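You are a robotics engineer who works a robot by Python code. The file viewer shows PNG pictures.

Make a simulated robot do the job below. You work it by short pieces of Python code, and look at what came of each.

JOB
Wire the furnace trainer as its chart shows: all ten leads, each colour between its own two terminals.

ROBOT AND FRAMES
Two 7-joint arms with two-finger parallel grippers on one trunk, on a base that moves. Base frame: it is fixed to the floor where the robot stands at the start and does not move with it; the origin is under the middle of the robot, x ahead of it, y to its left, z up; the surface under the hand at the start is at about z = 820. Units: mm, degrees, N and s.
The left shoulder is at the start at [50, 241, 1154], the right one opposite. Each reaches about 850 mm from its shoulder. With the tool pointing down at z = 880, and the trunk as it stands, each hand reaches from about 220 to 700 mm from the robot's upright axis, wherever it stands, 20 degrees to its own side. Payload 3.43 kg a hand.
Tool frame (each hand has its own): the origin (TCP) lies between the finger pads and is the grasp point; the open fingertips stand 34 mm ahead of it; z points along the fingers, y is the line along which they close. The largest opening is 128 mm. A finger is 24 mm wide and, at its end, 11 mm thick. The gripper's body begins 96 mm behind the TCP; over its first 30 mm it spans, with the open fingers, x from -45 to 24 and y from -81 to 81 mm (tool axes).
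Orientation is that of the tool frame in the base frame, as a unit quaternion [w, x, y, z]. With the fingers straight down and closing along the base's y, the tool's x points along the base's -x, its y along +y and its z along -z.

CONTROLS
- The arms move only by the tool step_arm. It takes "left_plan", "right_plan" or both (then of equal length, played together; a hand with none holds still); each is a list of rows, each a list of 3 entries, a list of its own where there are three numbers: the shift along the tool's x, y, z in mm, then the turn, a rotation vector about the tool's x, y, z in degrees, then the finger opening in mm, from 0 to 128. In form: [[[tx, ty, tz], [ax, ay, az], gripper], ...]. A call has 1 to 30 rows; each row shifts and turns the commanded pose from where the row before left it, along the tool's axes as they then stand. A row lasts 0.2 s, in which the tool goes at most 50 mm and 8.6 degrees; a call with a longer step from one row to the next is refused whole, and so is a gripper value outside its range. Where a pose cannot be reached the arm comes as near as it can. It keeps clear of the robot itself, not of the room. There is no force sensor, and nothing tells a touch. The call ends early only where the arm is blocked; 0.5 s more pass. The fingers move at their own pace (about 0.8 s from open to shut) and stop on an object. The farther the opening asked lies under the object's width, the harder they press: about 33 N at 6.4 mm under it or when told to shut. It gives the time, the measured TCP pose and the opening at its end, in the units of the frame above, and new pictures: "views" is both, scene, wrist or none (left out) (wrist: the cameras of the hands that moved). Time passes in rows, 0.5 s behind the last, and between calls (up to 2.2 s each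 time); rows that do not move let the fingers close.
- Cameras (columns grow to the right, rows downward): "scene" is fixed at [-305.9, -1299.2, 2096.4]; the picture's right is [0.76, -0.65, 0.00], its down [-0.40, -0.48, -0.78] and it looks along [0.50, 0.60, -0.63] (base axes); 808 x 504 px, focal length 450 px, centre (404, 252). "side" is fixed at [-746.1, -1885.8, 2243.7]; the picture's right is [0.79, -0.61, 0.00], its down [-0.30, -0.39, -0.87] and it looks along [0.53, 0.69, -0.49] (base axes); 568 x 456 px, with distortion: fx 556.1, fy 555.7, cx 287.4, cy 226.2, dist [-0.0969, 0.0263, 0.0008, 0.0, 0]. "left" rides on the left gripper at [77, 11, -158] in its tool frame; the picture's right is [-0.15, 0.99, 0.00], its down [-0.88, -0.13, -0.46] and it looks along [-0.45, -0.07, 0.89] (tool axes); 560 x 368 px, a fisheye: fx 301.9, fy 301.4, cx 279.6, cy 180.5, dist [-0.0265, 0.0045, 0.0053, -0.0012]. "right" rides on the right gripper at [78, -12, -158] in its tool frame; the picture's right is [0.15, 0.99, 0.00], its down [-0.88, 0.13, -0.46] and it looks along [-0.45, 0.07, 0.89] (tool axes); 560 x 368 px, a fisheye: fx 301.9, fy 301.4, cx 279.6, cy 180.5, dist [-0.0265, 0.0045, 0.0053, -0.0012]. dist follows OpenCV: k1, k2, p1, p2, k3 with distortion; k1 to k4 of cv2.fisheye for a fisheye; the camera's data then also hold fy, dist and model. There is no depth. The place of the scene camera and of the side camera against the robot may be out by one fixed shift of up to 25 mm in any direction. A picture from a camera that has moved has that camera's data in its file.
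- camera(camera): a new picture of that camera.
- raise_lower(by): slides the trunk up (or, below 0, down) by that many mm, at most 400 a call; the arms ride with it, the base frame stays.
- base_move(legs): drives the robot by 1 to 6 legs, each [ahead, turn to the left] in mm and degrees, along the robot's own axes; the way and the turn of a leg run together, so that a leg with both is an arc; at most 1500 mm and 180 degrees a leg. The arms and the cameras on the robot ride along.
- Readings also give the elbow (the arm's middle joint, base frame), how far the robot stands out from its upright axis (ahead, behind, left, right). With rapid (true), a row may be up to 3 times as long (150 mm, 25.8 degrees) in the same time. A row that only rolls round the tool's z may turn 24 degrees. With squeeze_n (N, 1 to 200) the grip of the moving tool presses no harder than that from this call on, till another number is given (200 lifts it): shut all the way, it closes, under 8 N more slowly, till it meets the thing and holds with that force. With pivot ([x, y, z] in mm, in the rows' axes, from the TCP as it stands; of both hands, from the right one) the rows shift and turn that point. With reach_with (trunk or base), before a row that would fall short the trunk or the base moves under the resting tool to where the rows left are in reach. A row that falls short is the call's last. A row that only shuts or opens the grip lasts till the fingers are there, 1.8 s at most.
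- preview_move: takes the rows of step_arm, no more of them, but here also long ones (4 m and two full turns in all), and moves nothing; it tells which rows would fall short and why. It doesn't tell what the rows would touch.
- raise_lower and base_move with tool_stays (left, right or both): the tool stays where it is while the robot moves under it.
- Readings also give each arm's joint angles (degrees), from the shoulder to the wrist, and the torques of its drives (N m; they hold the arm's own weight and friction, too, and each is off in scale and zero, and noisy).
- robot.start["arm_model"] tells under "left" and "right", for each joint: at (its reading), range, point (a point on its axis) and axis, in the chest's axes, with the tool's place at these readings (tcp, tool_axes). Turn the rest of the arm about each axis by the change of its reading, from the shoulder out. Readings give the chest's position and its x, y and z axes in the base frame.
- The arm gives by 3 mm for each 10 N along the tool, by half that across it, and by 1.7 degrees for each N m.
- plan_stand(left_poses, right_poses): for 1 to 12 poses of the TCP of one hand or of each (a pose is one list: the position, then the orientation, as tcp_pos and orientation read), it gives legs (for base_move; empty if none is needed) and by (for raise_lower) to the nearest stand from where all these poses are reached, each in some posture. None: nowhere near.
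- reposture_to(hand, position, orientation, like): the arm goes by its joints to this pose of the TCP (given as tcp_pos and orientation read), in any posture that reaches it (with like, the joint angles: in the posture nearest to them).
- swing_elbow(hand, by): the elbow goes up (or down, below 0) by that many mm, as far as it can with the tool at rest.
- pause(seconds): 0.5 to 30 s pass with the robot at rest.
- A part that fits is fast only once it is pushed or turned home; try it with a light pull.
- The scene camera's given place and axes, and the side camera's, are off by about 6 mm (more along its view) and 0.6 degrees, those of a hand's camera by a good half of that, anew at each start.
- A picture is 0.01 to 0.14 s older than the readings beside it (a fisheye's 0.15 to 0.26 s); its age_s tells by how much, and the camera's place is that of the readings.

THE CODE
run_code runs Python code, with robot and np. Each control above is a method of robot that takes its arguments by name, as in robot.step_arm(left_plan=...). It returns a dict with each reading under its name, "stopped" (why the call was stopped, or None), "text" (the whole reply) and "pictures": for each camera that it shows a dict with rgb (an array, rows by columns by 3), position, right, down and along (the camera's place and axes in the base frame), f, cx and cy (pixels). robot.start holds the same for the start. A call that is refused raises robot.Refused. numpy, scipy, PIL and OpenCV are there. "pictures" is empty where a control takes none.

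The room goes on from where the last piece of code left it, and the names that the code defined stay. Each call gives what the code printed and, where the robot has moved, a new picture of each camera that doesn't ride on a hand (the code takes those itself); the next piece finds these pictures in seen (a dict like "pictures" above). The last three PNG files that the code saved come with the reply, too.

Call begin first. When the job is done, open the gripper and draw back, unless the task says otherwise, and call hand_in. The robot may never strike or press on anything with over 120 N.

Request:
begin()

```text
The code runs in /workdir/runs/start0.
t: 0.0
left_tcp_pos: [440.0, -14.5, 1049.8]
left_orientation: [0.0, -0.001, 1.0, 0.0]
left_grip_width: 128.1
left_joint angles: [103.4, 8.4, -83.0, 82.5, 102.2, -100.4, 76.2]
left_joint torques: [18.7, -0.57, 5.43, -0.8, -0.06, 0.04, 0.04]
left_elbow: [348.0, 266.8, 1227.2]
right_tcp_pos: [277.4, -341.7, 1143.9]
right_orientation: [0.001, 0.001, 1.0, -0.001]
right_grip_width: 128.2
right_joint angles: [2.1, 111.5, 35.1, 120.8, -50.8, 107.4, -136.4]
right_joint torques: [4.73, 9.91, 3.3, -2.58, -0.13, 0.07, 0.02]
right_elbow: [60.7, -524.7, 1279.6]
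trunk travel left (down, up): [-325.0, 76.0]
robot x, y, heading: [-0.6, -1.1, -0.1]
stands out: [485.0, 280.0, 326.0, 597.0]
chest position: [-0.1, -1.1, 1155.1]
chest axes: [[1.0, 0.0, 0.0], [0.0, 1.0, 0.0], [0.0, 0.0, 1.0]]
at 0 s; pictures: scene, side
```

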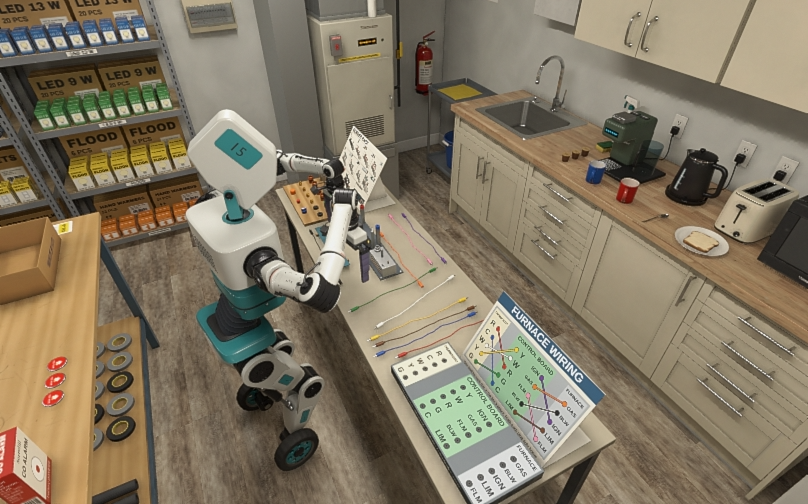

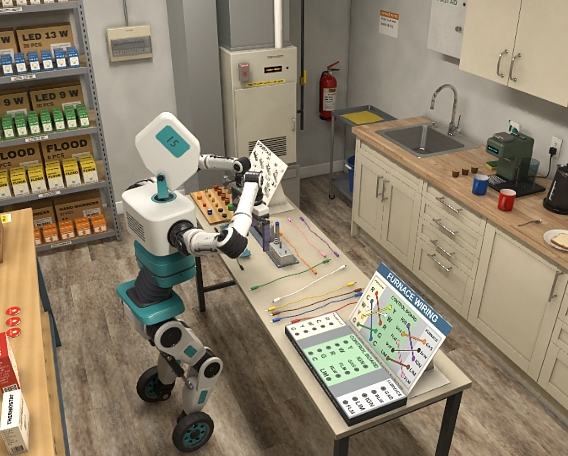

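```python
from PIL import Image
import cv2
print(robot.start.keys())
print(robot.start['arm_model'])
for c in ['left','right','scene','side']:
    r=robot.camera(camera=c)
    p=r['pictures'][c]
    print(c,{k:v for k,v in p.items() if k!='rgb'})
    Image.fromarray(p['rgb']).save(f'{c}0.png')
im=Image.open('scene0.png').crop((260,150,640,504)).resize((1330,1239),Image.LANCZOS); im.save('a.png')
Image.open('left0.png').resize((1120,736),Image.LANCZOS).save('b.png')
Image.open('right0.png').resize((1120,736),Image.LANCZOS).save('c.png')
```

```text
dict_keys(['stopped', 'text', 't', 'left_tcp_pos', 'left_orientation', 'left_grip_width', 'left_joint angles', 'left_joint torques', 'left_elbow', 'right_tcp_pos', 'right_orientation', 'right_grip_width', 'right_joint angles', 'right_joint torques', 'right_elbow', 'trunk travel left (down, up)', 'robot x, y, heading', 'stands out', 'chest position', 'chest axes', 'pictures', 'arm_model'])
{'left': {'at': [103.36, 8.39, -82.99, 82.54, 102.16, -100.39, 76.19], 'range': [[-66.0, 170.0], [-23.0, 147.0], [-147.0, 147.0], [2.0, 144.0], [-164.0, 164.0], [-115.0, 115.0], [-172.0, 172.0]], 'point': [[50.0, 176.8, 0.0], [50.0, 241.2, 0.0], [139.5, 254.7, 21.3], [350.6, 266.8, 73.9], [392.2, 180.6, 95.4], [440.5, -14.2, 132.2], [440.4, -14.2, 77.2]], 'axis': [[0.0, -1.0, 0.0], [-0.2311, 0.0, 0.9729], [-0.9625, -0.146, -0.2286], [0.2467, -0.1207, -0.9615], [-0.2368, 0.9546, -0.1806], [-0.9706, -0.2407, 0.0002], [0.0001, 0.0002, 1.0]], 'slides': [False, False, False, False, False, False, False], 'tcp': [440.4, -14.2, -103.8], 'tool_axes': [[-1.0, -0.002, 0.0001], [-0.002, 1.0, -0.0002], [-0.0001, -0.0002, -1.0]]}, 'right': {'at': [2.14, 111.52, 35.09, 120.82, -50.77, 107.36, -136.44], 'range': [[-66.0, 170.0], [-23.0, 147.0], [-147.0, 147.0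], [2.0, 144.0], [-164.0, 164.0], [-115.0, 115.0], [-172.0, 172.0]], 'point': [[50.0, -176.7, 0.0], [50.0, -241.1, 0.0], [48.7, -327.7, 34.1], [61.7, -525.3, 124.9], [136.1, -476.0, 165.6], [277.3, -341.8, 226.2], [277.3, -341.9, 171.2]], 'axis': [[0.0, -1.0, 0.0], [-0.9993, 0.0, -0.0373], [-0.0137, -0.9303, 0.3666], [-0.6028, 0.3002, 0.7393], [0.6921, 0.6577, 0.2973], [-0.6888, 0.725, -0.0004], [-0.0005, -0.0011, -1.0]], 'slides': [False, False, False, False, False, False, False], 'tcp': [277.2, -342.1, -9.8], 'tool_axes': [[-1.0, 0.0004, 0.0005], [0.0004, 1.0, -0.0011], [-0.0005, -0.0011, -1.0]]}}
left {'position': array([ 362. ,   -2.2, 1206.9]), 'right': array([1.446e-01, 9.895e-01, 1.000e-04]), 'down': array([ 0.881 , -0.1289,  0.4552]), 'along': array([ 0.4504, -0.0656, -0.8904]), 'f': 301.9, 'cx': 279.6, 'cy': 180.5, 'fy': 301.4, 'dist': array([-0.0265,  0.0045,  0.0053, -0.0012]), 'model': 'fisheye', 'age_s': 0.224}
right {'position': array([ 199.5, -353.9, 1302.2]), 'right': array([-0.1457,  0.9893, -0.0024]), 'down': array([0.8806, 0.1307, 0.4553]), 'along': array([ 0.4508,  0.0643, -0.8903]), 'f': 301.9, 'cx': 279.6, 'cy': 180.5, 'fy': 301.4, 'dist': array([-0.0265,  0.0045,  0.0053, -0.0012]), 'model': 'fisheye', 'age_s': 0.207}
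scene {'position': array([ -305.9, -1299.2,  2096.4]), 'right': array([ 0.7639, -0.6453,  0.    ]), 'down': array([-0.4041, -0.4783, -0.7797]), 'along': array([ 0.5032,  0.5956, -0.6261]), 'f': 450.2, 'cx': 404.0, 'cy': 252.0, 'age_s': 0.021}
side {'position': array([ -746.1, -1885.8,  2243.7]), 'right': array([ 0.7905, -0.6125,  0.    ]), 'down': array([-0.3022, -0.3901, -0.8698]), 'along': array([ 0.5327,  0.6876, -0.4934]), 'f': 556.1, 'cx': 287.4, 'cy': 226.2, 'fy': 555.7, 'dist': array([-0.0969,  0.0263,  0.0008,  0.    ,  0.    ]), 'model': 'radial', 'age_s': 0.02}
at 0 s; pictures: a.png, b.png, c.png
```

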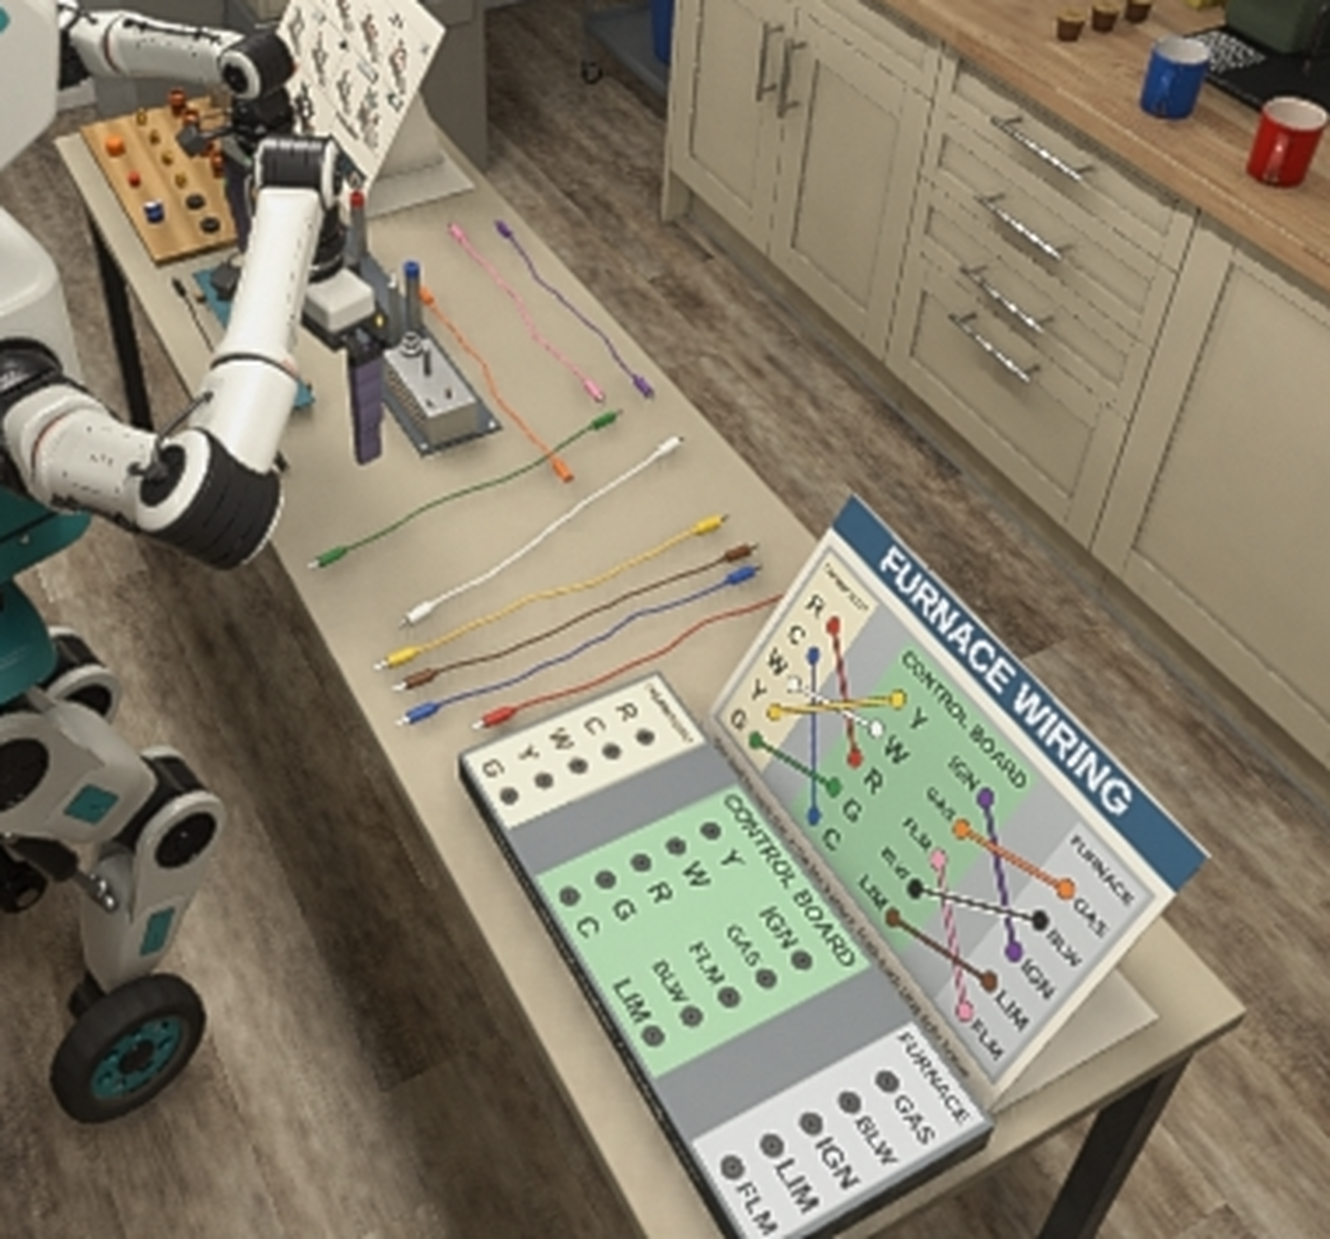

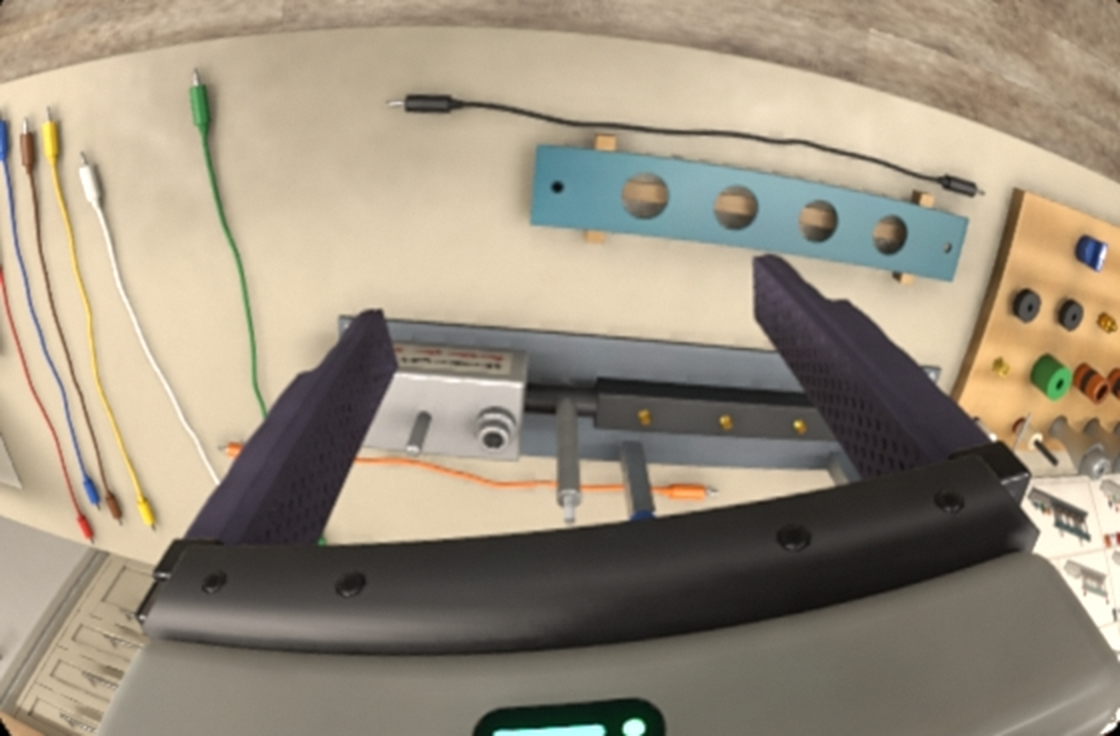

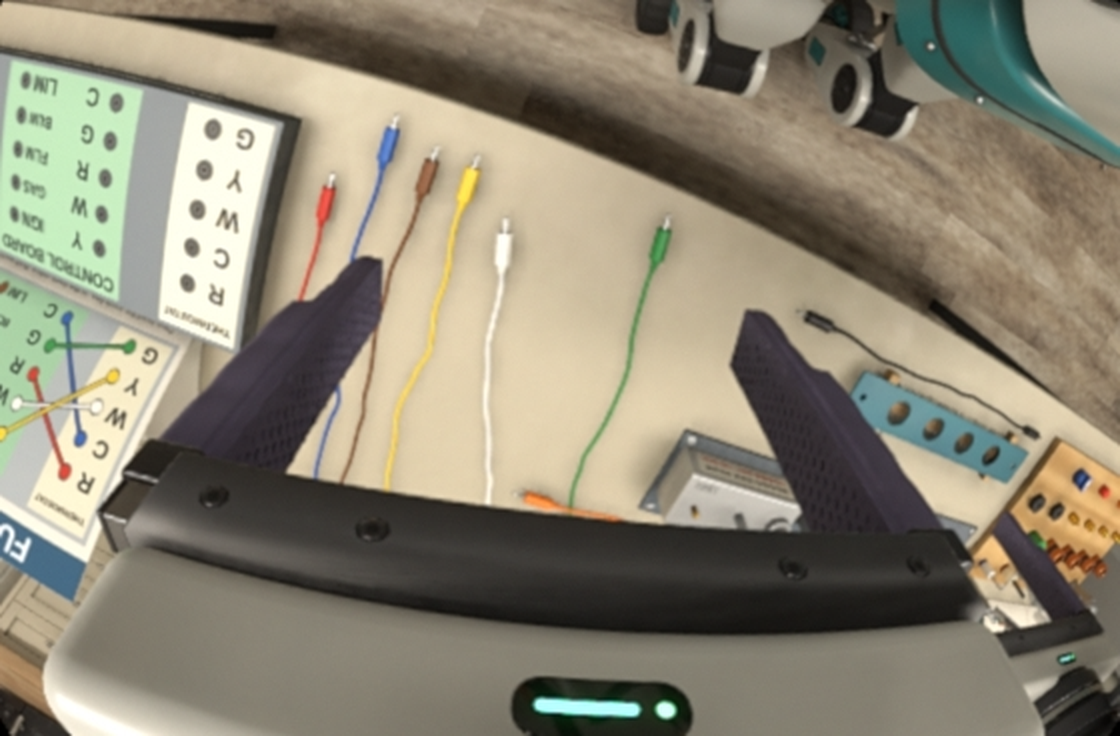

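```python
from scipy.spatial.transform import Rotation as Rot
from PIL import ImageDraw
np.set_printoptions(precision=1,suppress=True,linewidth=160)
def camR(p):
    M=np.stack([p['right'],p['down'],p['along']],1).astype(float)
    u,s,vt=np.linalg.svd(M); return u@vt
def ray(p,uv):
    uv=np.atleast_2d(np.array(uv,float))
    K=np.array([[p['f'],0,p['cx']],[0,p.get('fy',p['f']),p['cy']],[0,0,1.]])
    m=p.get('model')
    if m=='fisheye':
        x=(uv[:,0]-K[0,2])/K[0,0]; y=(uv[:,1]-K[1,2])/K[1,1]
        td=np.hypot(x,y); th=td.copy(); k=p['dist']
        for _ in range(20):
            th=td/(1+k[0]*th**2+k[1]*th**4+k[2]*th**6+k[3]*th**8)
        s=np.sin(th)/np.maximum(td,1e-9)
        d=np.stack([x*s,y*s,np.cos(th)],1)
    else:
        n=cv2.undistortPoints(uv.reshape(-1,1,2),K,np.array(p.get('dist',np.zeros(5)),float)).reshape(-1,2)
        d=np.c_[n,np.ones(len(n))]; d/=np.linalg.norm(d,axis=1)[:,None]
    return d@camR(p).T
def onz(p,uv,z):
    d=ray(p,uv); o=np.array(p['position'],float)
    return (o+d*((z-o[2])/d[:,2])[:,None]).squeeze()
def proj(p,X):
    X=np.atleast_2d(np.array(X,float))
    c=(X-np.array(p['position']))@camR(p)
    if p.get('model')=='fisheye':
        r=np.hypot(c[:,0],c[:,1]); th=np.arctan2(r,c[:,2]); k=p['dist']
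        td=th*(1+k[0]*th**2+k[1]*th**4+k[2]*th**6+k[3]*th**8)
        s=td/np.maximum(r,1e-9)
        return np.stack([p['cx']+p['f']*c[:,0]*s,p['cy']+p['fy']*c[:,1]*s],1).squeeze()
    K=np.array([[p['f'],0,p['cx']],[0,p.get('fy',p['f']),p['cy']],[0,0,1.]])
    return cv2.projectPoints(c,np.zeros(3),np.zeros(3),K,np.array(p.get('dist',np.zeros(5)),float))[0].squeeze()
def tri(obs):
    A=np.zeros((3,3)); b=np.zeros(3)
    for p,uv in obs:
        d=ray(p,uv)[0]; M=np.eye(3)-np.outer(d,d); A+=M; b+=M@np.array(p['position'])
    X=np.linalg.solve(A,b)
    return X,[np.round(proj(p,X)-np.array(uv),1) for p,uv in obs]
P0={c:robot.camera(camera=c)['pictures'][c] for c in ['left','right','scene','side']}
def sc(u,v): return (260+u/3.5-0.36,150+v/3.5-0.36)
pts={'green_near':(330,557),'green_far':(603,420),'white_near':(418,613),'white_far':(668,446),'yel_near':(400,657),'yel_far':(708,524),'brown_near':(418,678),'brown_far':(738,553),'blue_near':(420,712),'blue_far':(741,574),'red_near':(497,715),'orange_r':(562,470),'orange_l':(427,294),'pink_r':(594,389),'pink_l':(458,235),'purple_r':(642,385),'purple_l':(504,230),'tab_corner':(1245,1015),'tab_c2':(55,140),'tabedge':(620,1215)}
for k,v in pts.items(): print(k,onz(P0['scene'],sc(*v),826))
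for k,v in {'tG':(509,795),'tR':(645,737),'bC':(569,895),'bY':(710,830),'bLIM':(652,1035),'bIGN':(801,960),'fFLM':(731,1167),'fGAS':(887,1081)}.items(): print(k,onz(P0['scene'],sc(*v),850))
print(tri([(P0['scene'],sc(330,557)),(P0['right'],(660/2,245/2)),(P0['left'],(199/2,105/2))]))
print(tri([(P0['scene'],sc(509,795)),(P0['right'],(213/2,129/2))]))
print(onz(P0['left'],[(428/2,103/2),(960/2,186/2)],826))
```

```text
green_near [ 338.1 -234.7  826. ]
green_far [ 728.6 -260.6  826. ]
white_near [ 362.2 -363.5  826. ]
white_far [ 755.8 -346.1  826. ]
yel_near [ 310.5 -399.6  826. ]
yel_far [ 696.9 -469.9  826. ]
brown_near [ 307.8 -433.8  826. ]
brown_far [ 689.5 -523.4  826. ]
blue_near [ 282.6 -469.6  826. ]
blue_far [ 668.5 -547.6  826. ]
red_near [ 339.4 -522.5  826. ]
orange_r [ 630.1 -295.3  826. ]
orange_l [723.8  84.2 826. ]
pink_r [ 760.4 -209.8  826. ]
pink_l [844.8 167.3 826. ]
purple_r [ 812.  -243.1  826. ]
purple_l [903.1 134.7 826. ]
tab_corner [  620.3 -1174.6   826. ]
tab_c2 [529.9 775.8 826. ]
tabedge [ 104.4 -950.1  826. ]
tG [ 275.7 -616.2  850. ]
tR [ 420.  -650.5  850. ]
bC [ 248.2 -730.9  850. ]
bY [ 392.2 -764.8  850. ]
bLIM [ 213.9 -871.1  850. ]
bIGN [ 358.2 -905.5  850. ]
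fFLM [ 186.2 -986.3  850. ]
fGAS [  331.3 -1020.6   850. ]
(array([ 323.7, -248.9,  836.4]), [array([-1.1,  1.9]), array([3.3, 3.1]), array([-2.9,  3.1])])
(array([ 260.3, -626.2,  869.5]), [array([-1.6,  0.9]), array([-1.4,  3.5])])
[[363.5 -85.2 826. ]
 [452.9 286.  826. ]]
at 0 s; pictures: none, as the robot has not moved
```

```python
import time
S={'r':robot.start}
def q2R(q): return Rot.from_quat([q[1],q[2],q[3],q[0]]).as_matrix()
def R2q(R):
    q=Rot.from_matrix(R).as_quat(); return [float(q[3]),float(q[0]),float(q[1]),float(q[2])]
def upd(r):
    if 'right_tcp_pos' in r or 'left_tcp_pos' in r:
        S['r']={**S['r'],**r}
    return r
def pose(h):
    r=S['r']; return np.array(r[h+'_tcp_pos'],float),q2R(r[h+'_orientation'])
def joints(h): return np.array(S['r'][h+'_joint angles'],float)
GR={'left':128,'right':128}
def Rz(a): return Rot.from_euler('z',a,degrees=True).as_matrix()
def Ry(a): return Rot.from_euler('y',a,degrees=True).as_matrix()
def Rx(a): return Rot.from_euler('x',a,degrees=True).as_matrix()
RD=np.diag([-1.,1,-1])
def ori(yaw,pitch=0,roll=0):
    # tool down, camera towards -heading; pitch>0 points the fingers forward (along heading yaw), camera underneath
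    return Rz(yaw)@Ry(-pitch)@RD@Rz(roll)
def seg(p0,R0,p1,R1,g,step=40,astep=7,n=None):
    rv=Rot.from_matrix(R0.T@R1).as_rotvec()
    if n is None: n=int(max(1,np.ceil(np.linalg.norm(p1-p0)/step),np.ceil(np.degrees(np.linalg.norm(rv))/astep)))
    rows=[];R=R0.copy()
    for i in range(n):
        rows.append([[float(x) for x in R.T@(p1-p0)/n],[float(x) for x in np.degrees(rv)/n],float(g)])
        R=R@Rot.from_rotvec(rv/n).as_matrix()
    return rows
AM=robot.start['arm_model']
def fk(h,q,full=False):
    m=AM[h]; R=np.eye(3); t=np.zeros(3); pts=[];axs=[]
    for i in range(7):
        a=np.array(m['axis'][i]); a=a/np.linalg.norm(a); p=np.array(m['point'][i])
        pts.append(R@p+t); axs.append(R@a)
        th=np.radians(q[i]-m['at'][i]); K=np.array([[0,-a[2],a[1]],[a[2],0,-a[0]],[-a[1],a[0],0]])
        Ri=np.eye(3)+np.sin(th)*K+(1-np.cos(th))*K@K
        t=R@(p-Ri@p)+t; R=R@Ri
    P=R@np.array(m['tcp'])+t; RR=R@np.array(m['tool_axes']).T
    return (P,RR,np.array(pts),np.array(axs)) if full else (P,RR)
def chest():
    return np.array(S['r']['chest position'],float),Rz(S['r']['robot x, y, heading'][2])
print(robot.start['text'])
print(fk('right',joints('right')))
r=robot.preview_move(right_plan=seg(*pose('right'),np.array([260,-620,1100.]),ori(-25,10),128,step=500,astep=90))
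print(r['text'])
```

```text
t: 0.0
left_tcp_pos: [440.0, -14.5, 1049.8]
left_orientation: [0.0, -0.001, 1.0, 0.0]
left_grip_width: 128.1
left_joint angles: [103.4, 8.4, -83.0, 82.5, 102.2, -100.4, 76.2]
left_joint torques: [18.7, -0.57, 5.43, -0.8, -0.06, 0.04, 0.04]
left_elbow: [348.0, 266.8, 1227.2]
right_tcp_pos: [277.4, -341.7, 1143.9]
right_orientation: [0.001, 0.001, 1.0, -0.001]
right_grip_width: 128.2
right_joint angles: [2.1, 111.5, 35.1, 120.8, -50.8, 107.4, -136.4]
right_joint torques: [4.73, 9.91, 3.3, -2.58, -0.13, 0.07, 0.02]
right_elbow: [60.7, -524.7, 1279.6]
trunk travel left (down, up): [-325.0, 76.0]
robot x, y, heading: [-0.6, -1.1, -0.1]
stands out: [485.0, 280.0, 326.0, 597.0]
chest position: [-0.1, -1.1, 1155.1]
chest axes: [[1.0, 0.0, 0.0], [0.0, 1.0, 0.0], [0.0, 0.0, 1.0]]
(array([ 277.2, -342.3,   -9.9]), array([[-1.,  0., -0.],
       [ 0.,  1., -0.],
       [ 0., -0., -1.]]))
every row is in reach
at 0 s; pictures: scene, side
```

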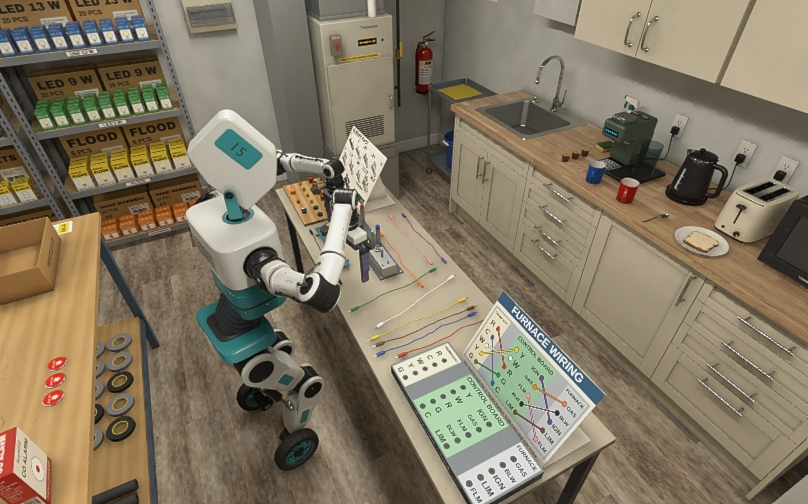

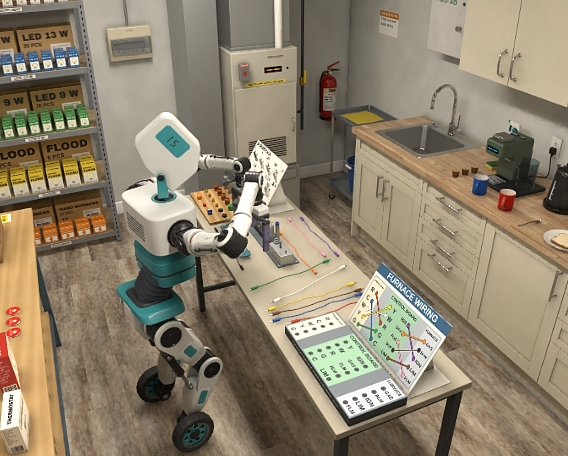

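```python
def run(h,rows,**kw):
    r=None
    for i in range(0,len(rows),30):
        r=upd(robot.step_arm(**{h+'_plan':rows[i:i+30]},views='none',**kw))
        if r['stopped']:
            print('STOPPED',r['stopped']); break
    GR[h]=rows[-1][2]
    return r
def path(h,wps,g=None,step=40,astep=7):
    p,R=pose(h); g=GR[h] if g is None else g; rows=[]
    for p1,R1 in wps:
        p1=np.array(p1,float); R1=R if R1 is None else R1
        rows+=seg(p,R,p1,R1,g,step,astep); p,R=p1,R1
    return rows,p,R
def err(h,p,R):
    p0,R0=pose(h); return np.round(p0-p,1),round(float(np.degrees(Rot.from_matrix(R0.T@R).magnitude())),2)
def go(h,wps,g=None,step=40,astep=7,verbose=True,**kw):
    rows,p,R=path(h,wps,g,step,astep)
    r=run(h,rows,**kw)
    if verbose: print(h,'at',pose(h)[0],'err',err(h,p,R),'grip',S['r'][h+'_grip_width'],'q',joints(h),'chestz',S['r']['chest position'][2])
    return r
def goto(h,p,R=None,**kw): return go(h,[(p,R)],**kw)
PICS=[]
def snap(c):
    r=upd(robot.camera(camera=c)); p=dict(r['pictures'][c]); p['name']=c
    if c in GR: p['tcp'],p['R']=pose(c); p['grip']=S['r'][c+'_grip_width']
    p['base']=list(S['r']['robot x, y, heading'])
    PICS.append(p); p['id']=len(PICS)-1
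    return p
def show(p,fn='a.png',box=None,s=2,rot=False,marks=None):
    im=Image.fromarray(p['rgb'])
    if box is None: box=(0,0)+im.size
    box=tuple(int(round(b)) for b in box)
    im=im.crop(box).resize((int((box[2]-box[0])*s),int((box[3]-box[1])*s)),Image.BICUBIC)
    if marks is not None:
        d=ImageDraw.Draw(im)
        for m in np.atleast_2d(marks):
            x=(m[0]+.5-box[0])*s-.5; y=(m[1]+.5-box[1])*s-.5
            d.line([x-5,y,x+5,y],fill=(255,0,255)); d.line([x,y-5,x,y+5],fill=(255,0,255))
    if rot: im=im.rotate(180)
    if fn: im.save(fn)
    return im
goto('right',[250,-660,1080],ori(-25,25))
p=snap('right'); show(p,'a.png',s=2.5,rot=True)
print({k:v for k,v in p.items() if k!='rgb'})
```

```text
right at [ 251.1 -652.3 1084.4] err (array([1.1, 7.7, 4.4]), 1.0) grip 128.2 q [  90.9  119.3  -62.8  102.2  -87.9   93.4 -172.6] chestz 1151.0
{'position': array([ 122.4, -607.2, 1196.7]), 'right': array([ 0.3,  1. , -0.1]), 'down': array([ 0.6, -0.1,  0.8]), 'along': array([ 0.7, -0.3, -0.6]), 'f': 301.9, 'cx': 279.6, 'cy': 180.5, 'fy': 301.4, 'dist': array([-0.,  0.,  0., -0.]), 'model': 'fisheye', 'age_s': 0.195, 'name': 'right', 'tcp': array([ 251.1, -652.3, 1084.4]), 'R': array([[-0.8,  0.4,  0.4],
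       [ 0.4,  0.9, -0.2],
       [-0.4, -0. , -0.9]]), 'grip': 128.2, 'base': [-0.6, -1.1, -0.1], 'id': 0}
at 3 s; pictures: scene, side, a.png
```

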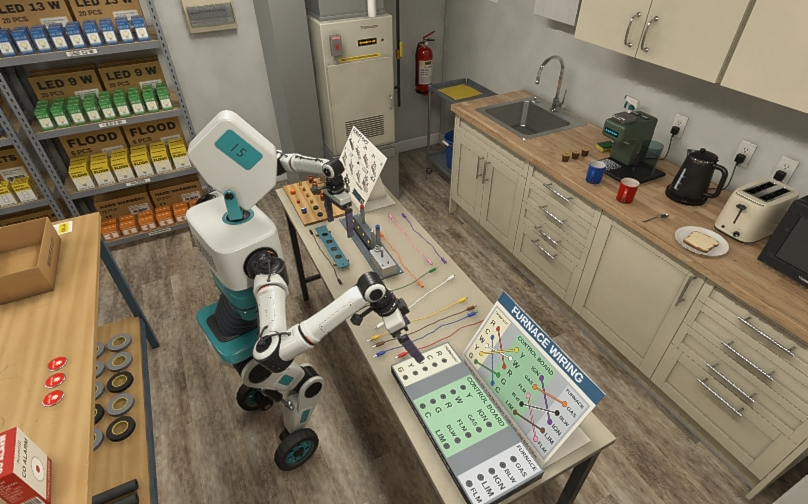

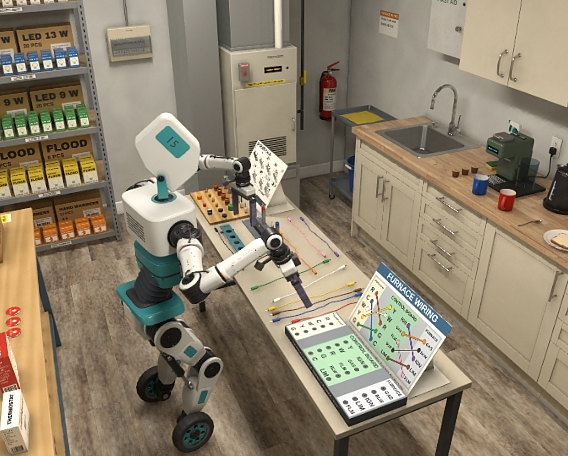

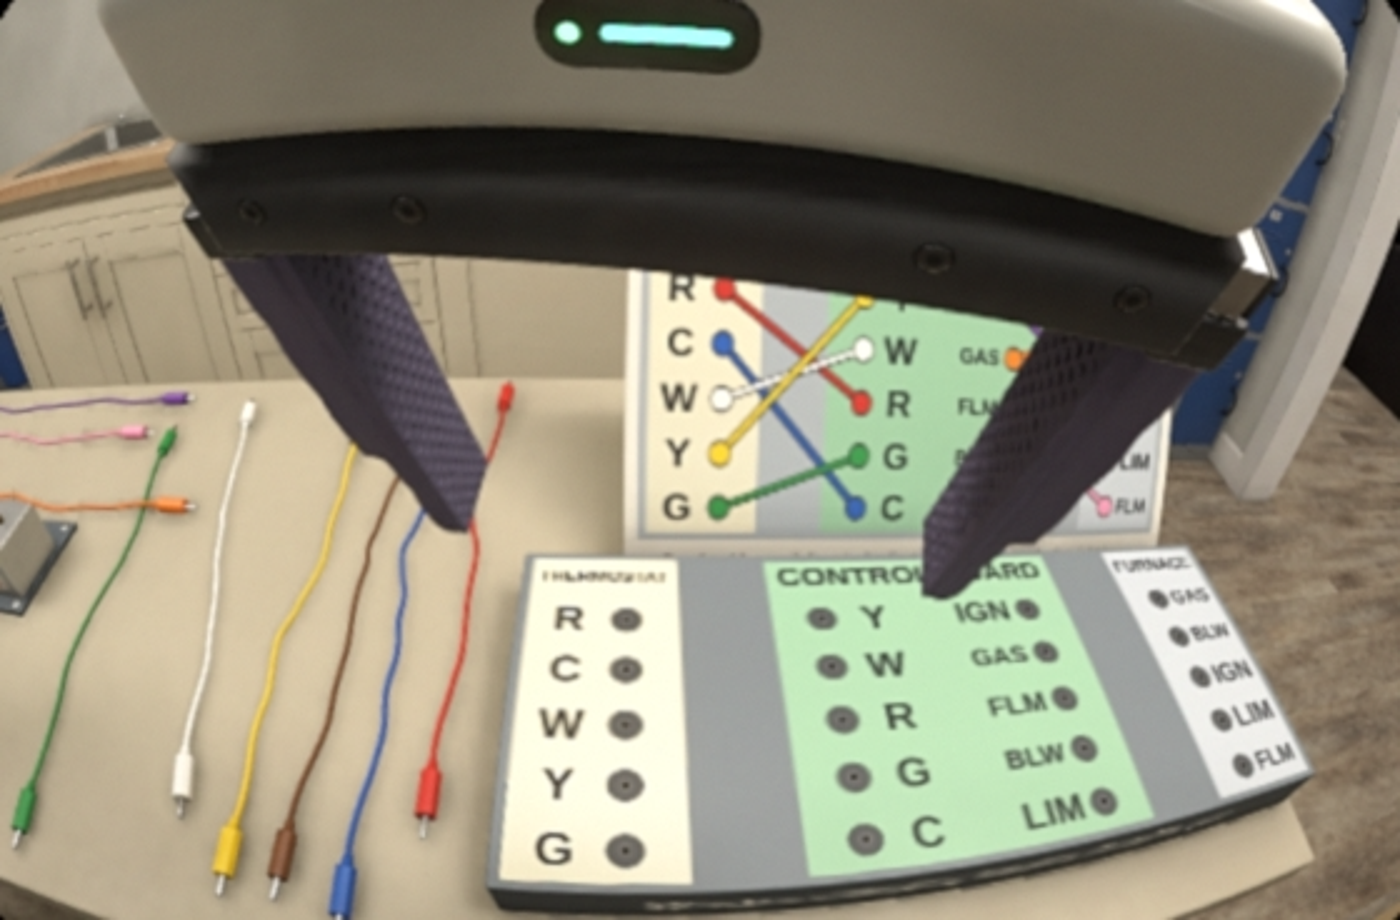

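```python
TH=-13.5
U=Rz(TH)@np.array([1.,0,0]); V=Rz(TH)@np.array([0,1.,0]); Z=np.array([0,0,1.])
def W(u,v,z): return U*u+V*v+Z*z
def T(X): X=np.array(X,float); return X@Rz(TH)
LIM={h:np.array(AM[h]['range']) for h in GR}
def ik(h,P,R,q0,it=60,bias=0.0,margin=3):
    q=np.array(q0,float); lo=LIM[h][:,0]+margin; hi=LIM[h][:,1]-margin; mid=(lo+hi)/2; half=(hi-lo)/2
    for k in range(it):
        p,r,pts,axs=fk(h,q,True)
        e=np.r_[(P-p)/300,Rot.from_matrix(R@r.T).as_rotvec()]
        J=np.r_[np.cross(axs,p-pts).T/300,axs.T]
        if np.linalg.norm(e)<2e-4 and (bias==0 or k>25): break
        Ji=J.T@np.linalg.inv(J@J.T+0.003*np.eye(6))
        dq=Ji@e
        if bias and k<it-15:
            x=(q-mid)/half; dq+=(np.eye(7)-np.linalg.pinv(J)@J)@(-bias*x**5)
        m=np.abs(dq).max()
        if m>0.4: dq*=0.4/m
        q=np.clip(q+np.degrees(dq),lo,hi)
    p,r=fk(h,q)
    return q,np.linalg.norm(P-p)+300*Rot.from_matrix(R@r.T).magnitude()
rng=np.random.default_rng(0)
def iks(h,Pw,Rw,ch=None,n=10):
    c,Rc=chest() if ch is None else ch
    P=Rc.T@(np.array(Pw)-c); R=Rc.T@Rw; out=[]
    for i in range(n):
        q0=LIM[h][:,0]+(0.15+0.7*rng.random(7))*(LIM[h][:,1]-LIM[h][:,0])
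        q,e=ik(h,P,R,q0,bias=0.5,it=70)
        if e<1.5:
            mg=np.minimum(q-LIM[h][:,0],LIM[h][:,1]-q).min()
            el=Rc@fk(h,q,True)[2][3]+c
            if not any(np.abs(q-o[1]).max()<20 for o in out): out.append((mg,q,el))
    out.sort(key=lambda o:-o[0]); return out
def pick_ori(ayaw,phi):
    # plug lies flat, pin towards table-yaw ayaw; camera on top
    return ori(TH+ayaw,phi,180)
def ins_ori(yaw,phi):
    # fingers point towards table-yaw 'yaw' and down, camera underneath
    return ori(TH+yaw,90-phi,0)
ch=(W(40,-700,1155),Rz(TH))
t0=time.time()
def rep(name,h,tip,R,ch=None,n=10):
    o=iks(h,tip-R[:,2]*30,R,ch,n)
    print(name,h,[(round(m),[int(x) for x in q],[int(x) for x in T(e)]) for m,q,e in o[:3]])
for nm,u,v,a in [('red',830,-430,0),('white',805,-177,15),('green',759,-100,10)]:
    rep(nm,'left',W(u,v,826),pick_ori(a,55),ch)
for yaw in (0,-45,-90):
  for u,v in [(399,-548),(547,-810)]:
    rep(f'ins{yaw} {u} {v}','left',W(u,v,880),ins_ori(yaw,55),ch)
for yaw in (0,45,90):
  for u,v in [(547,-666),(399,-928)]:
    rep(f'ins{yaw} {u} {v}','right',W(u,v,880),ins_ori(yaw,55),ch)
print(time.time()-t0)
print(T(onz(P0['scene'],[(100,215),(95,500)],900)))
```

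```text
red left [(52, [70, 31, -88, 58, 32, -31, -120], [348, -312, 1063]), (16, [67, 31, -82, 58, -148, 32, 55], [345, -313, 1053])]
white left [(39, [73, 44, -97, 44, 55, -18, -132], [315, -255, 1087]), (37, [70, 44, -88, 44, -126, 20, 42], [310, -255, 1076]), (24, [69, 1, 86, 44, -26, -36, 121], [379, -432, 1046])]
green left [(40, [53, 50, -50, 42, -103, 24, -10], [264, -228, 1040]), (36, [67, 12, 86, 42, -16, -48, 108], [365, -371, 1040]), (23, [80, 15, 117, 42, 140, 42, -87], [378, -359, 1095])]
ins0 399 -548 left []
ins0 547 -810 left [(17, [85, -5, -95, 87, 50, -87, 96], [394, -510, 1127]), (15, [96, -8, -106, 87, -118, 77, -77], [392, -521, 1184])]
ins-45 399 -548 left []
ins-45 547 -810 left [(35, [94, 11, -105, 98, -116, 50, -125], [396, -414, 1173]), (35, [66, 11, -74, 98, 47, -74, 36], [374, -414, 1037])]
ins-90 399 -548 left [(20, [67, 71, -76, 124, 103, -60, -44], [199, -170, 1115]), (20, [33, 62, -36, 124, 94, -76, -41], [188, -189, 1036]), (20, [55, 70, -62, 124, -78, 64, 136], [196, -173, 1093])]
ins-90 547 -810 left [(35, [68, 11, -67, 77, 83, -71, -32], [378, -413, 1047]), (25, [83, 14, -91, 77, -76, 55, 146], [393, -400, 1122])]
ins0 547 -666 right [(28, [99, 5, -109, 102, -120, 76, -74], [397, -949, 1198]), (26, [84, 8, -94, 102, 48, -89, 95], [397, -965, 1121])]
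ins0 399 -928 right []
ins45 547 -666 right [(36, [66, 25, -73, 107, 52, -71, 33], [355, -1057, 1044]), (36, [92, 26, -103, 107, -117, 51, -131], [376, -1060, 1162])]
ins45 399 -928 right []
ins90 547 -666 right [(42, [66, 23, -65, 85, 86, -73, -36], [360, -1047, 1044]), (29, [74, 26, -78, 85, -83, 64, 143], [368, -1059, 1083])]
ins90 399 -928 right [(25, [21, 73, -24, 119, 104, -76, -57], [142, -1235, 1071]), (25, [72, 81, -82, 119, -66, 63, 118], [150, -1245, 1138]), (24, [-32, 122, 4, 119, -29, 38, 90], [197, -1201, 1286])]
7.414696455001831
[[-483.6  891.7  900. ]
 [-467.8 -545.   900. ]]
at 3 s; pictures: none, as the robot has not moved
```

```python
def RB(p):
    x,y,hd=S['r']['robot x, y, heading']; return Rz(hd)@np.array(p,float)+np.array([x,y,0])
def HD(): return S['r']['robot x, y, heading'][2]
def repost(h,p,R,like):
    r=upd(robot.reposture_to(hand=h,position=[float(x) for x in p],orientation=R2q(R),like=[float(x) for x in like]))
    print('repost',h,r['stopped'],err(h,np.array(p),R),joints(h),'elbow',T(S['r'][h+'_elbow']))
    return r
goto('left',[440,-14,1130],None)
goto('right',[230,-560,1160],None)
for h,s in (('left',1),('right',-1)):
    o=iks(h,RB([450,s*150,1150]),ori(-s*50,55),n=16)
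    print(h,[(round(m),[int(x) for x in q],[int(x) for x in e]) for m,q,e in o])
```

```text
left at [ 437.8  -14.  1131. ] err (array([-2.2,  0. ,  1. ]), 0.0) grip 128.1 q [ 115.     6.4  -84.8   74.2  112.4 -103.7   71.8] chestz 1154.2
right at [ 231.  -562.1 1157.5] err (array([ 1. , -2.1, -2.5]), 0.16) grip 128.2 q [  78.5  122.8  -38.9  113.6  -75.2  102.  -158.4] chestz 1149.8
left [(18, [-25, 113, 46, 126, 116, -36, 1], [123, 518, 1267]), (18, [84, 68, -53, 126, 97, -61, 11], [181, 522, 1148]), (8, [-2, 138, 11, 126, 0, 19, 127], [81, 440, 1384])]
right [(18, [-26, 113, 47, 126, 116, -36, 1], [121, -520, 1266]), (18, [74, 64, -41, 126, 94, -67, 11], [192, -516, 1124]), (18, [94, 70, -65, 126, 99, -57, 10], [168, -528, 1167]), (8, [-2, 138, 11, 126, 0, 19, 126], [79, -442, 1384]), (4, [71, 63, -37, 126, -86, 69, -167], [196, -513, 1116])]
at 5 s; pictures: scene, side
```

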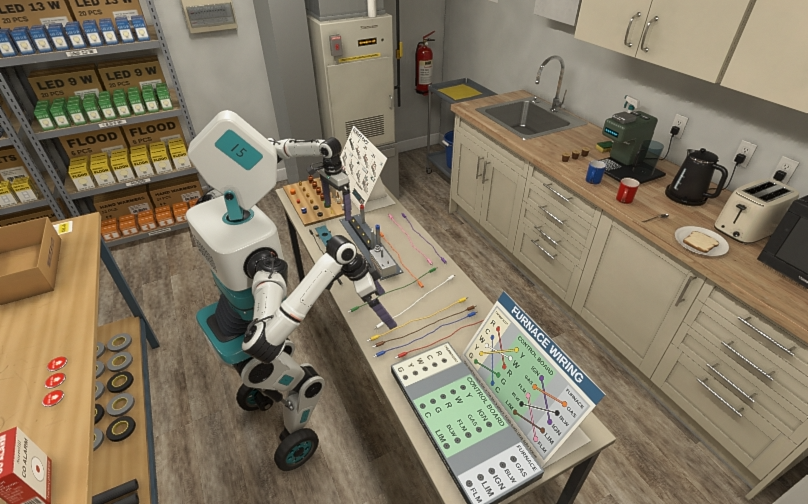

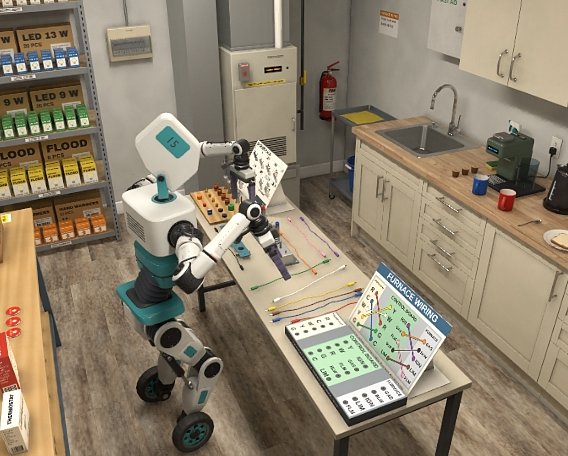

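```python
for q in ([75,35,-75,115,70,-65,20],[80,40,-60,115,70,-65,20],[85,45,-65,115,75,-65,20],[90,50,-65,115,85,-60,10]):
    for h in GR:
        p,R,pts,_=fk(h,q,True); print(q,h,p,'z',R[:,2]*10,'x',R[:,0]*10,'el',pts[3],'wr',pts[5])
# heights of the tall things
print('card top',tri([(P0['scene'],(353,126)),(P0['side'],(259,140))]))
print('card r',tri([(P0['scene'],(386,160)),(P0['side'],(287,166))]))
for a,b in [((503,292),(381,262)),((605,395),(452,325))]:
    X,e=tri([(P0['scene'],a),(P0['side'],b)]); print('chart top',T(X),e)
```

```text
[75, 35, -75, 115, 70, -65, 20] left [ 460.9   -5.7 -198.2] z [ 3.  -5.3 -7.9] x [-4.1  6.8 -6.1] el [307.3 403.2 -63.6] wr [390.2 119.  -10.7]
[75, 35, -75, 115, 70, -65, 20] right [ 460.9    5.8 -198.1] z [ 3.   5.3 -7.9] x [-4.1 -6.8 -6.1] el [ 307.3 -403.1  -63.7] wr [ 390.2 -118.9  -10.7]
[80, 40, -60, 115, 70, -65, 20] left [521.4  29.4 -45.9] z [ 5.5 -6.  -5.8] x [-3.1  5.  -8.1] el [296.5 427.2 -33.3] wr [392.7 171.3  92. ]
[80, 40, -60, 115, 70, -65, 20] right [521.3 -29.3 -45.8] z [ 5.4  6.  -5.8] x [-3.1 -5.  -8.1] el [ 296.6 -427.1  -33.4] wr [ 392.7 -171.3   92.1]
[85, 45, -65, 115, 75, -65, 20] left [522.4  62.1 -53.7] z [ 5.4 -5.5 -6.4] x [-3.7  5.2 -7.6] el [281.9 447.6 -11.8] wr [394.7 191.   97.2]
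[85, 45, -65, 115, 75, -65, 20] right [522.3 -62.  -53.6] z [ 5.4  5.5 -6.4] x [-3.7 -5.2 -7.6] el [ 281.9 -447.5  -11.9] wr [ 394.7 -191.    97.3]
[90, 50, -65, 115, 85, -60, 10] left [511.7  72.6  -9.3] z [ 5.2 -6.3 -5.8] x [-2.6  5.3 -8.1] el [263.1 467.    8.4] wr [388.  220.4 126.9]
[90, 50, -65, 115, 85, -60, 10] right [511.7 -72.5  -9.2] z [ 5.2  6.3 -5.8] x [-2.6 -5.3 -8.1] el [ 263.2 -466.9    8.4] wr [ 388.  -220.4  127. ]
card top (array([1075.3,  770.1, 1034. ]), [array([2.3, 1.1]), array([-2.1, -1. ])])
card r (array([ 968.6,  341.3, 1028.9]), [array([ 1.2, -0. ]), array([-1.2, -0. ])])
chart top [ 776.4 -526.5 1071.2] [array([ 0.3, -0.1]), array([-0.3,  0.1])]
chart top [ 758.3 -972.1 1101.1] [array([ 0.3, -0.1]), array([-0.2,  0.1])]
at 5 s; pictures: none, as the robot has not moved
```

```python
QH=[90,65,-65,115,85,-55,10]
def home(h,q=None):
    q=QH if q is None else q
    c,Rc=chest(); p,R=fk(h,q)
    return repost(h,Rc@p+c,Rc@R,q)
print(fk('left',QH)[0])
home('left'); home('right')
print(S['r']['stands out'])
```

```text
[544.5 186.5   7.2]
repost left None (array([-0.4, -0.2,  1.3]), 0.32) [ 96.6  65.9 -73.2 115.1  86.4 -51.7  10.2] elbow [  67.6  547.3 1173.4]
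repost right None (array([-1.3, -1.4, -0.6]), 0.16) [ 93.4  66.5 -70.7 115.6  85.7 -51.9  10. ] elbow [ 305.8 -460.4 1172.2]
[621.0, 280.0, 584.0, 585.0]
at 12 s; pictures: scene, side
```

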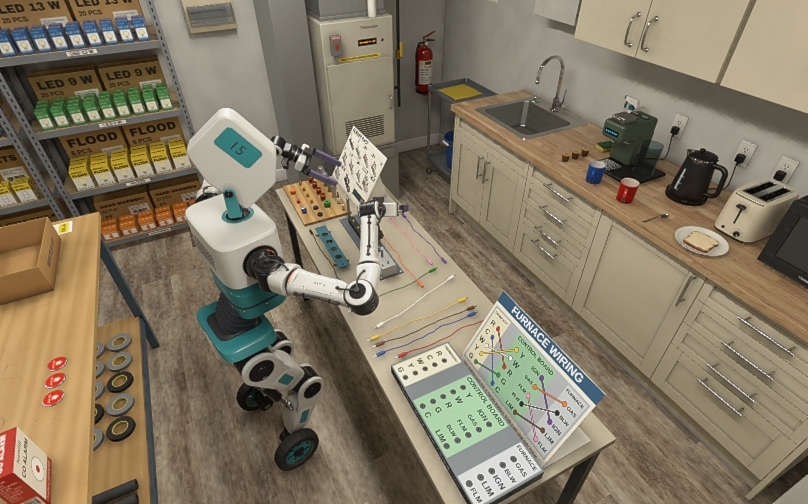

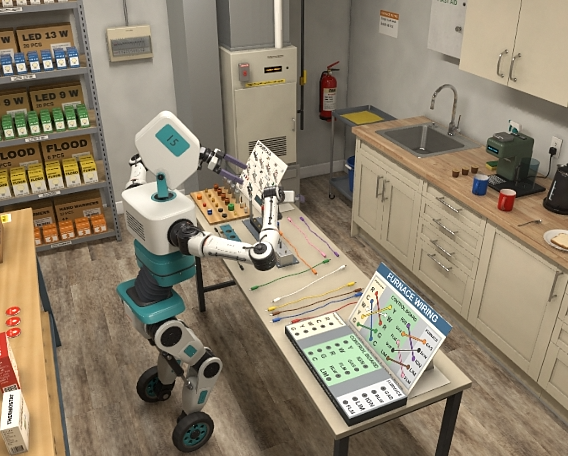

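```python
def base():
    x,y,hd=S['r']['robot x, y, heading']; t=T([x,y,0]); return np.array([t[0],t[1],(hd-TH+180)%360-180])
def bmove(legs,**kw):
    r=upd(robot.base_move(legs=[[float(a),float(b)] for a,b in legs],**kw)); print('base',r['stopped'],base()); return r
def trunk(z):
    d=z-S['r']['chest position'][2]
    up=S['r']['trunk travel left (down, up)'][1]
    d=min(d,up-1)
    if abs(d)>3:
        r=upd(robot.raise_lower(by=float(d))); print('trunk',r['stopped'],S['r']['chest position'])
trunk(1225)
b=base(); print(b)
bmove([[0,-90-b[2]]])
print(S['r']['text'])
```

```text
trunk None [-0.4, -0.3, 1226.3]
[-0.3 -1.2 13.4]
base None [  2.6  -1.9 -89.4]
t: 18.1
left_tcp_pos: [57.0, -572.9, 1224.4]
left_orientation: [0.199, 0.834, 0.242, -0.454]
left_grip_width: 128.1
left_joint angles: [95.9, 66.3, -73.8, 115.6, 85.7, -50.8, 10.4]
left_joint torques: [12.91, -1.65, 5.86, -0.68, -0.3, 1.5, -0.01]
left_elbow: [459.0, -303.7, 1244.7]
right_tcp_pos: [-307.1, -487.5, 1224.0]
right_orientation: [0.398, 0.426, 0.757, -0.296]
right_grip_width: 128.2
right_joint angles: [93.0, 66.6, -70.4, 115.8, 85.5, -51.8, 10.0]
right_joint torques: [9.55, -0.6, 4.68, -0.35, -0.38, 0.57, 0.08]
right_elbow: [-547.6, -67.0, 1240.4]
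trunk travel left (down, up): [-397.0, 4.0]
robot x, y, heading: [2.1, -2.5, -102.9]
stands out: [621.0, 280.0, 584.0, 585.0]
chest position: [-0.4, -0.3, 1226.3]
chest axes: [[-0.2272, -0.9738, 0.0], [0.9738, -0.2272, -0.0001], [0.0001, 0.0, 1.0]]
at 18 s; pictures: scene, side
```

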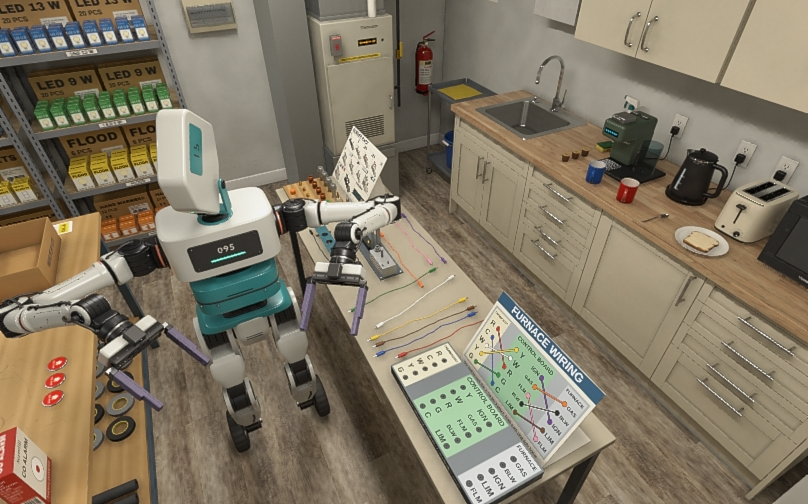

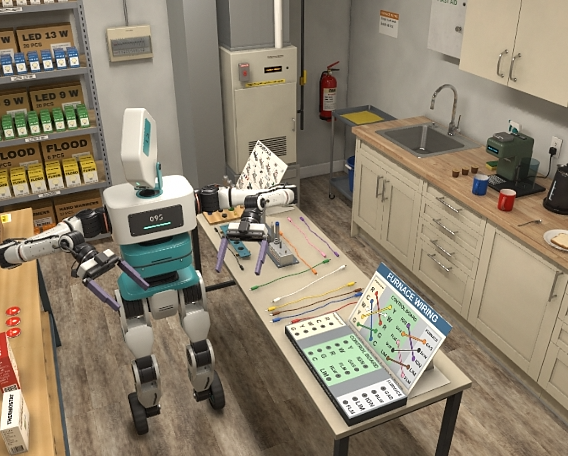

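```python
bmove([[700,-0.6]])
b=base(); bmove([[0,-b[2]]])
pl=snap('left'); pr=snap('right')
show(pl,'a.png',rot=True); show(pr,'b.png',rot=True)
```

```text
base None [   3.2 -719.7  -90.3]
base None [   1.8 -718.7   -0.9]
at 26 s; pictures: scene, side, a.png, b.png
```

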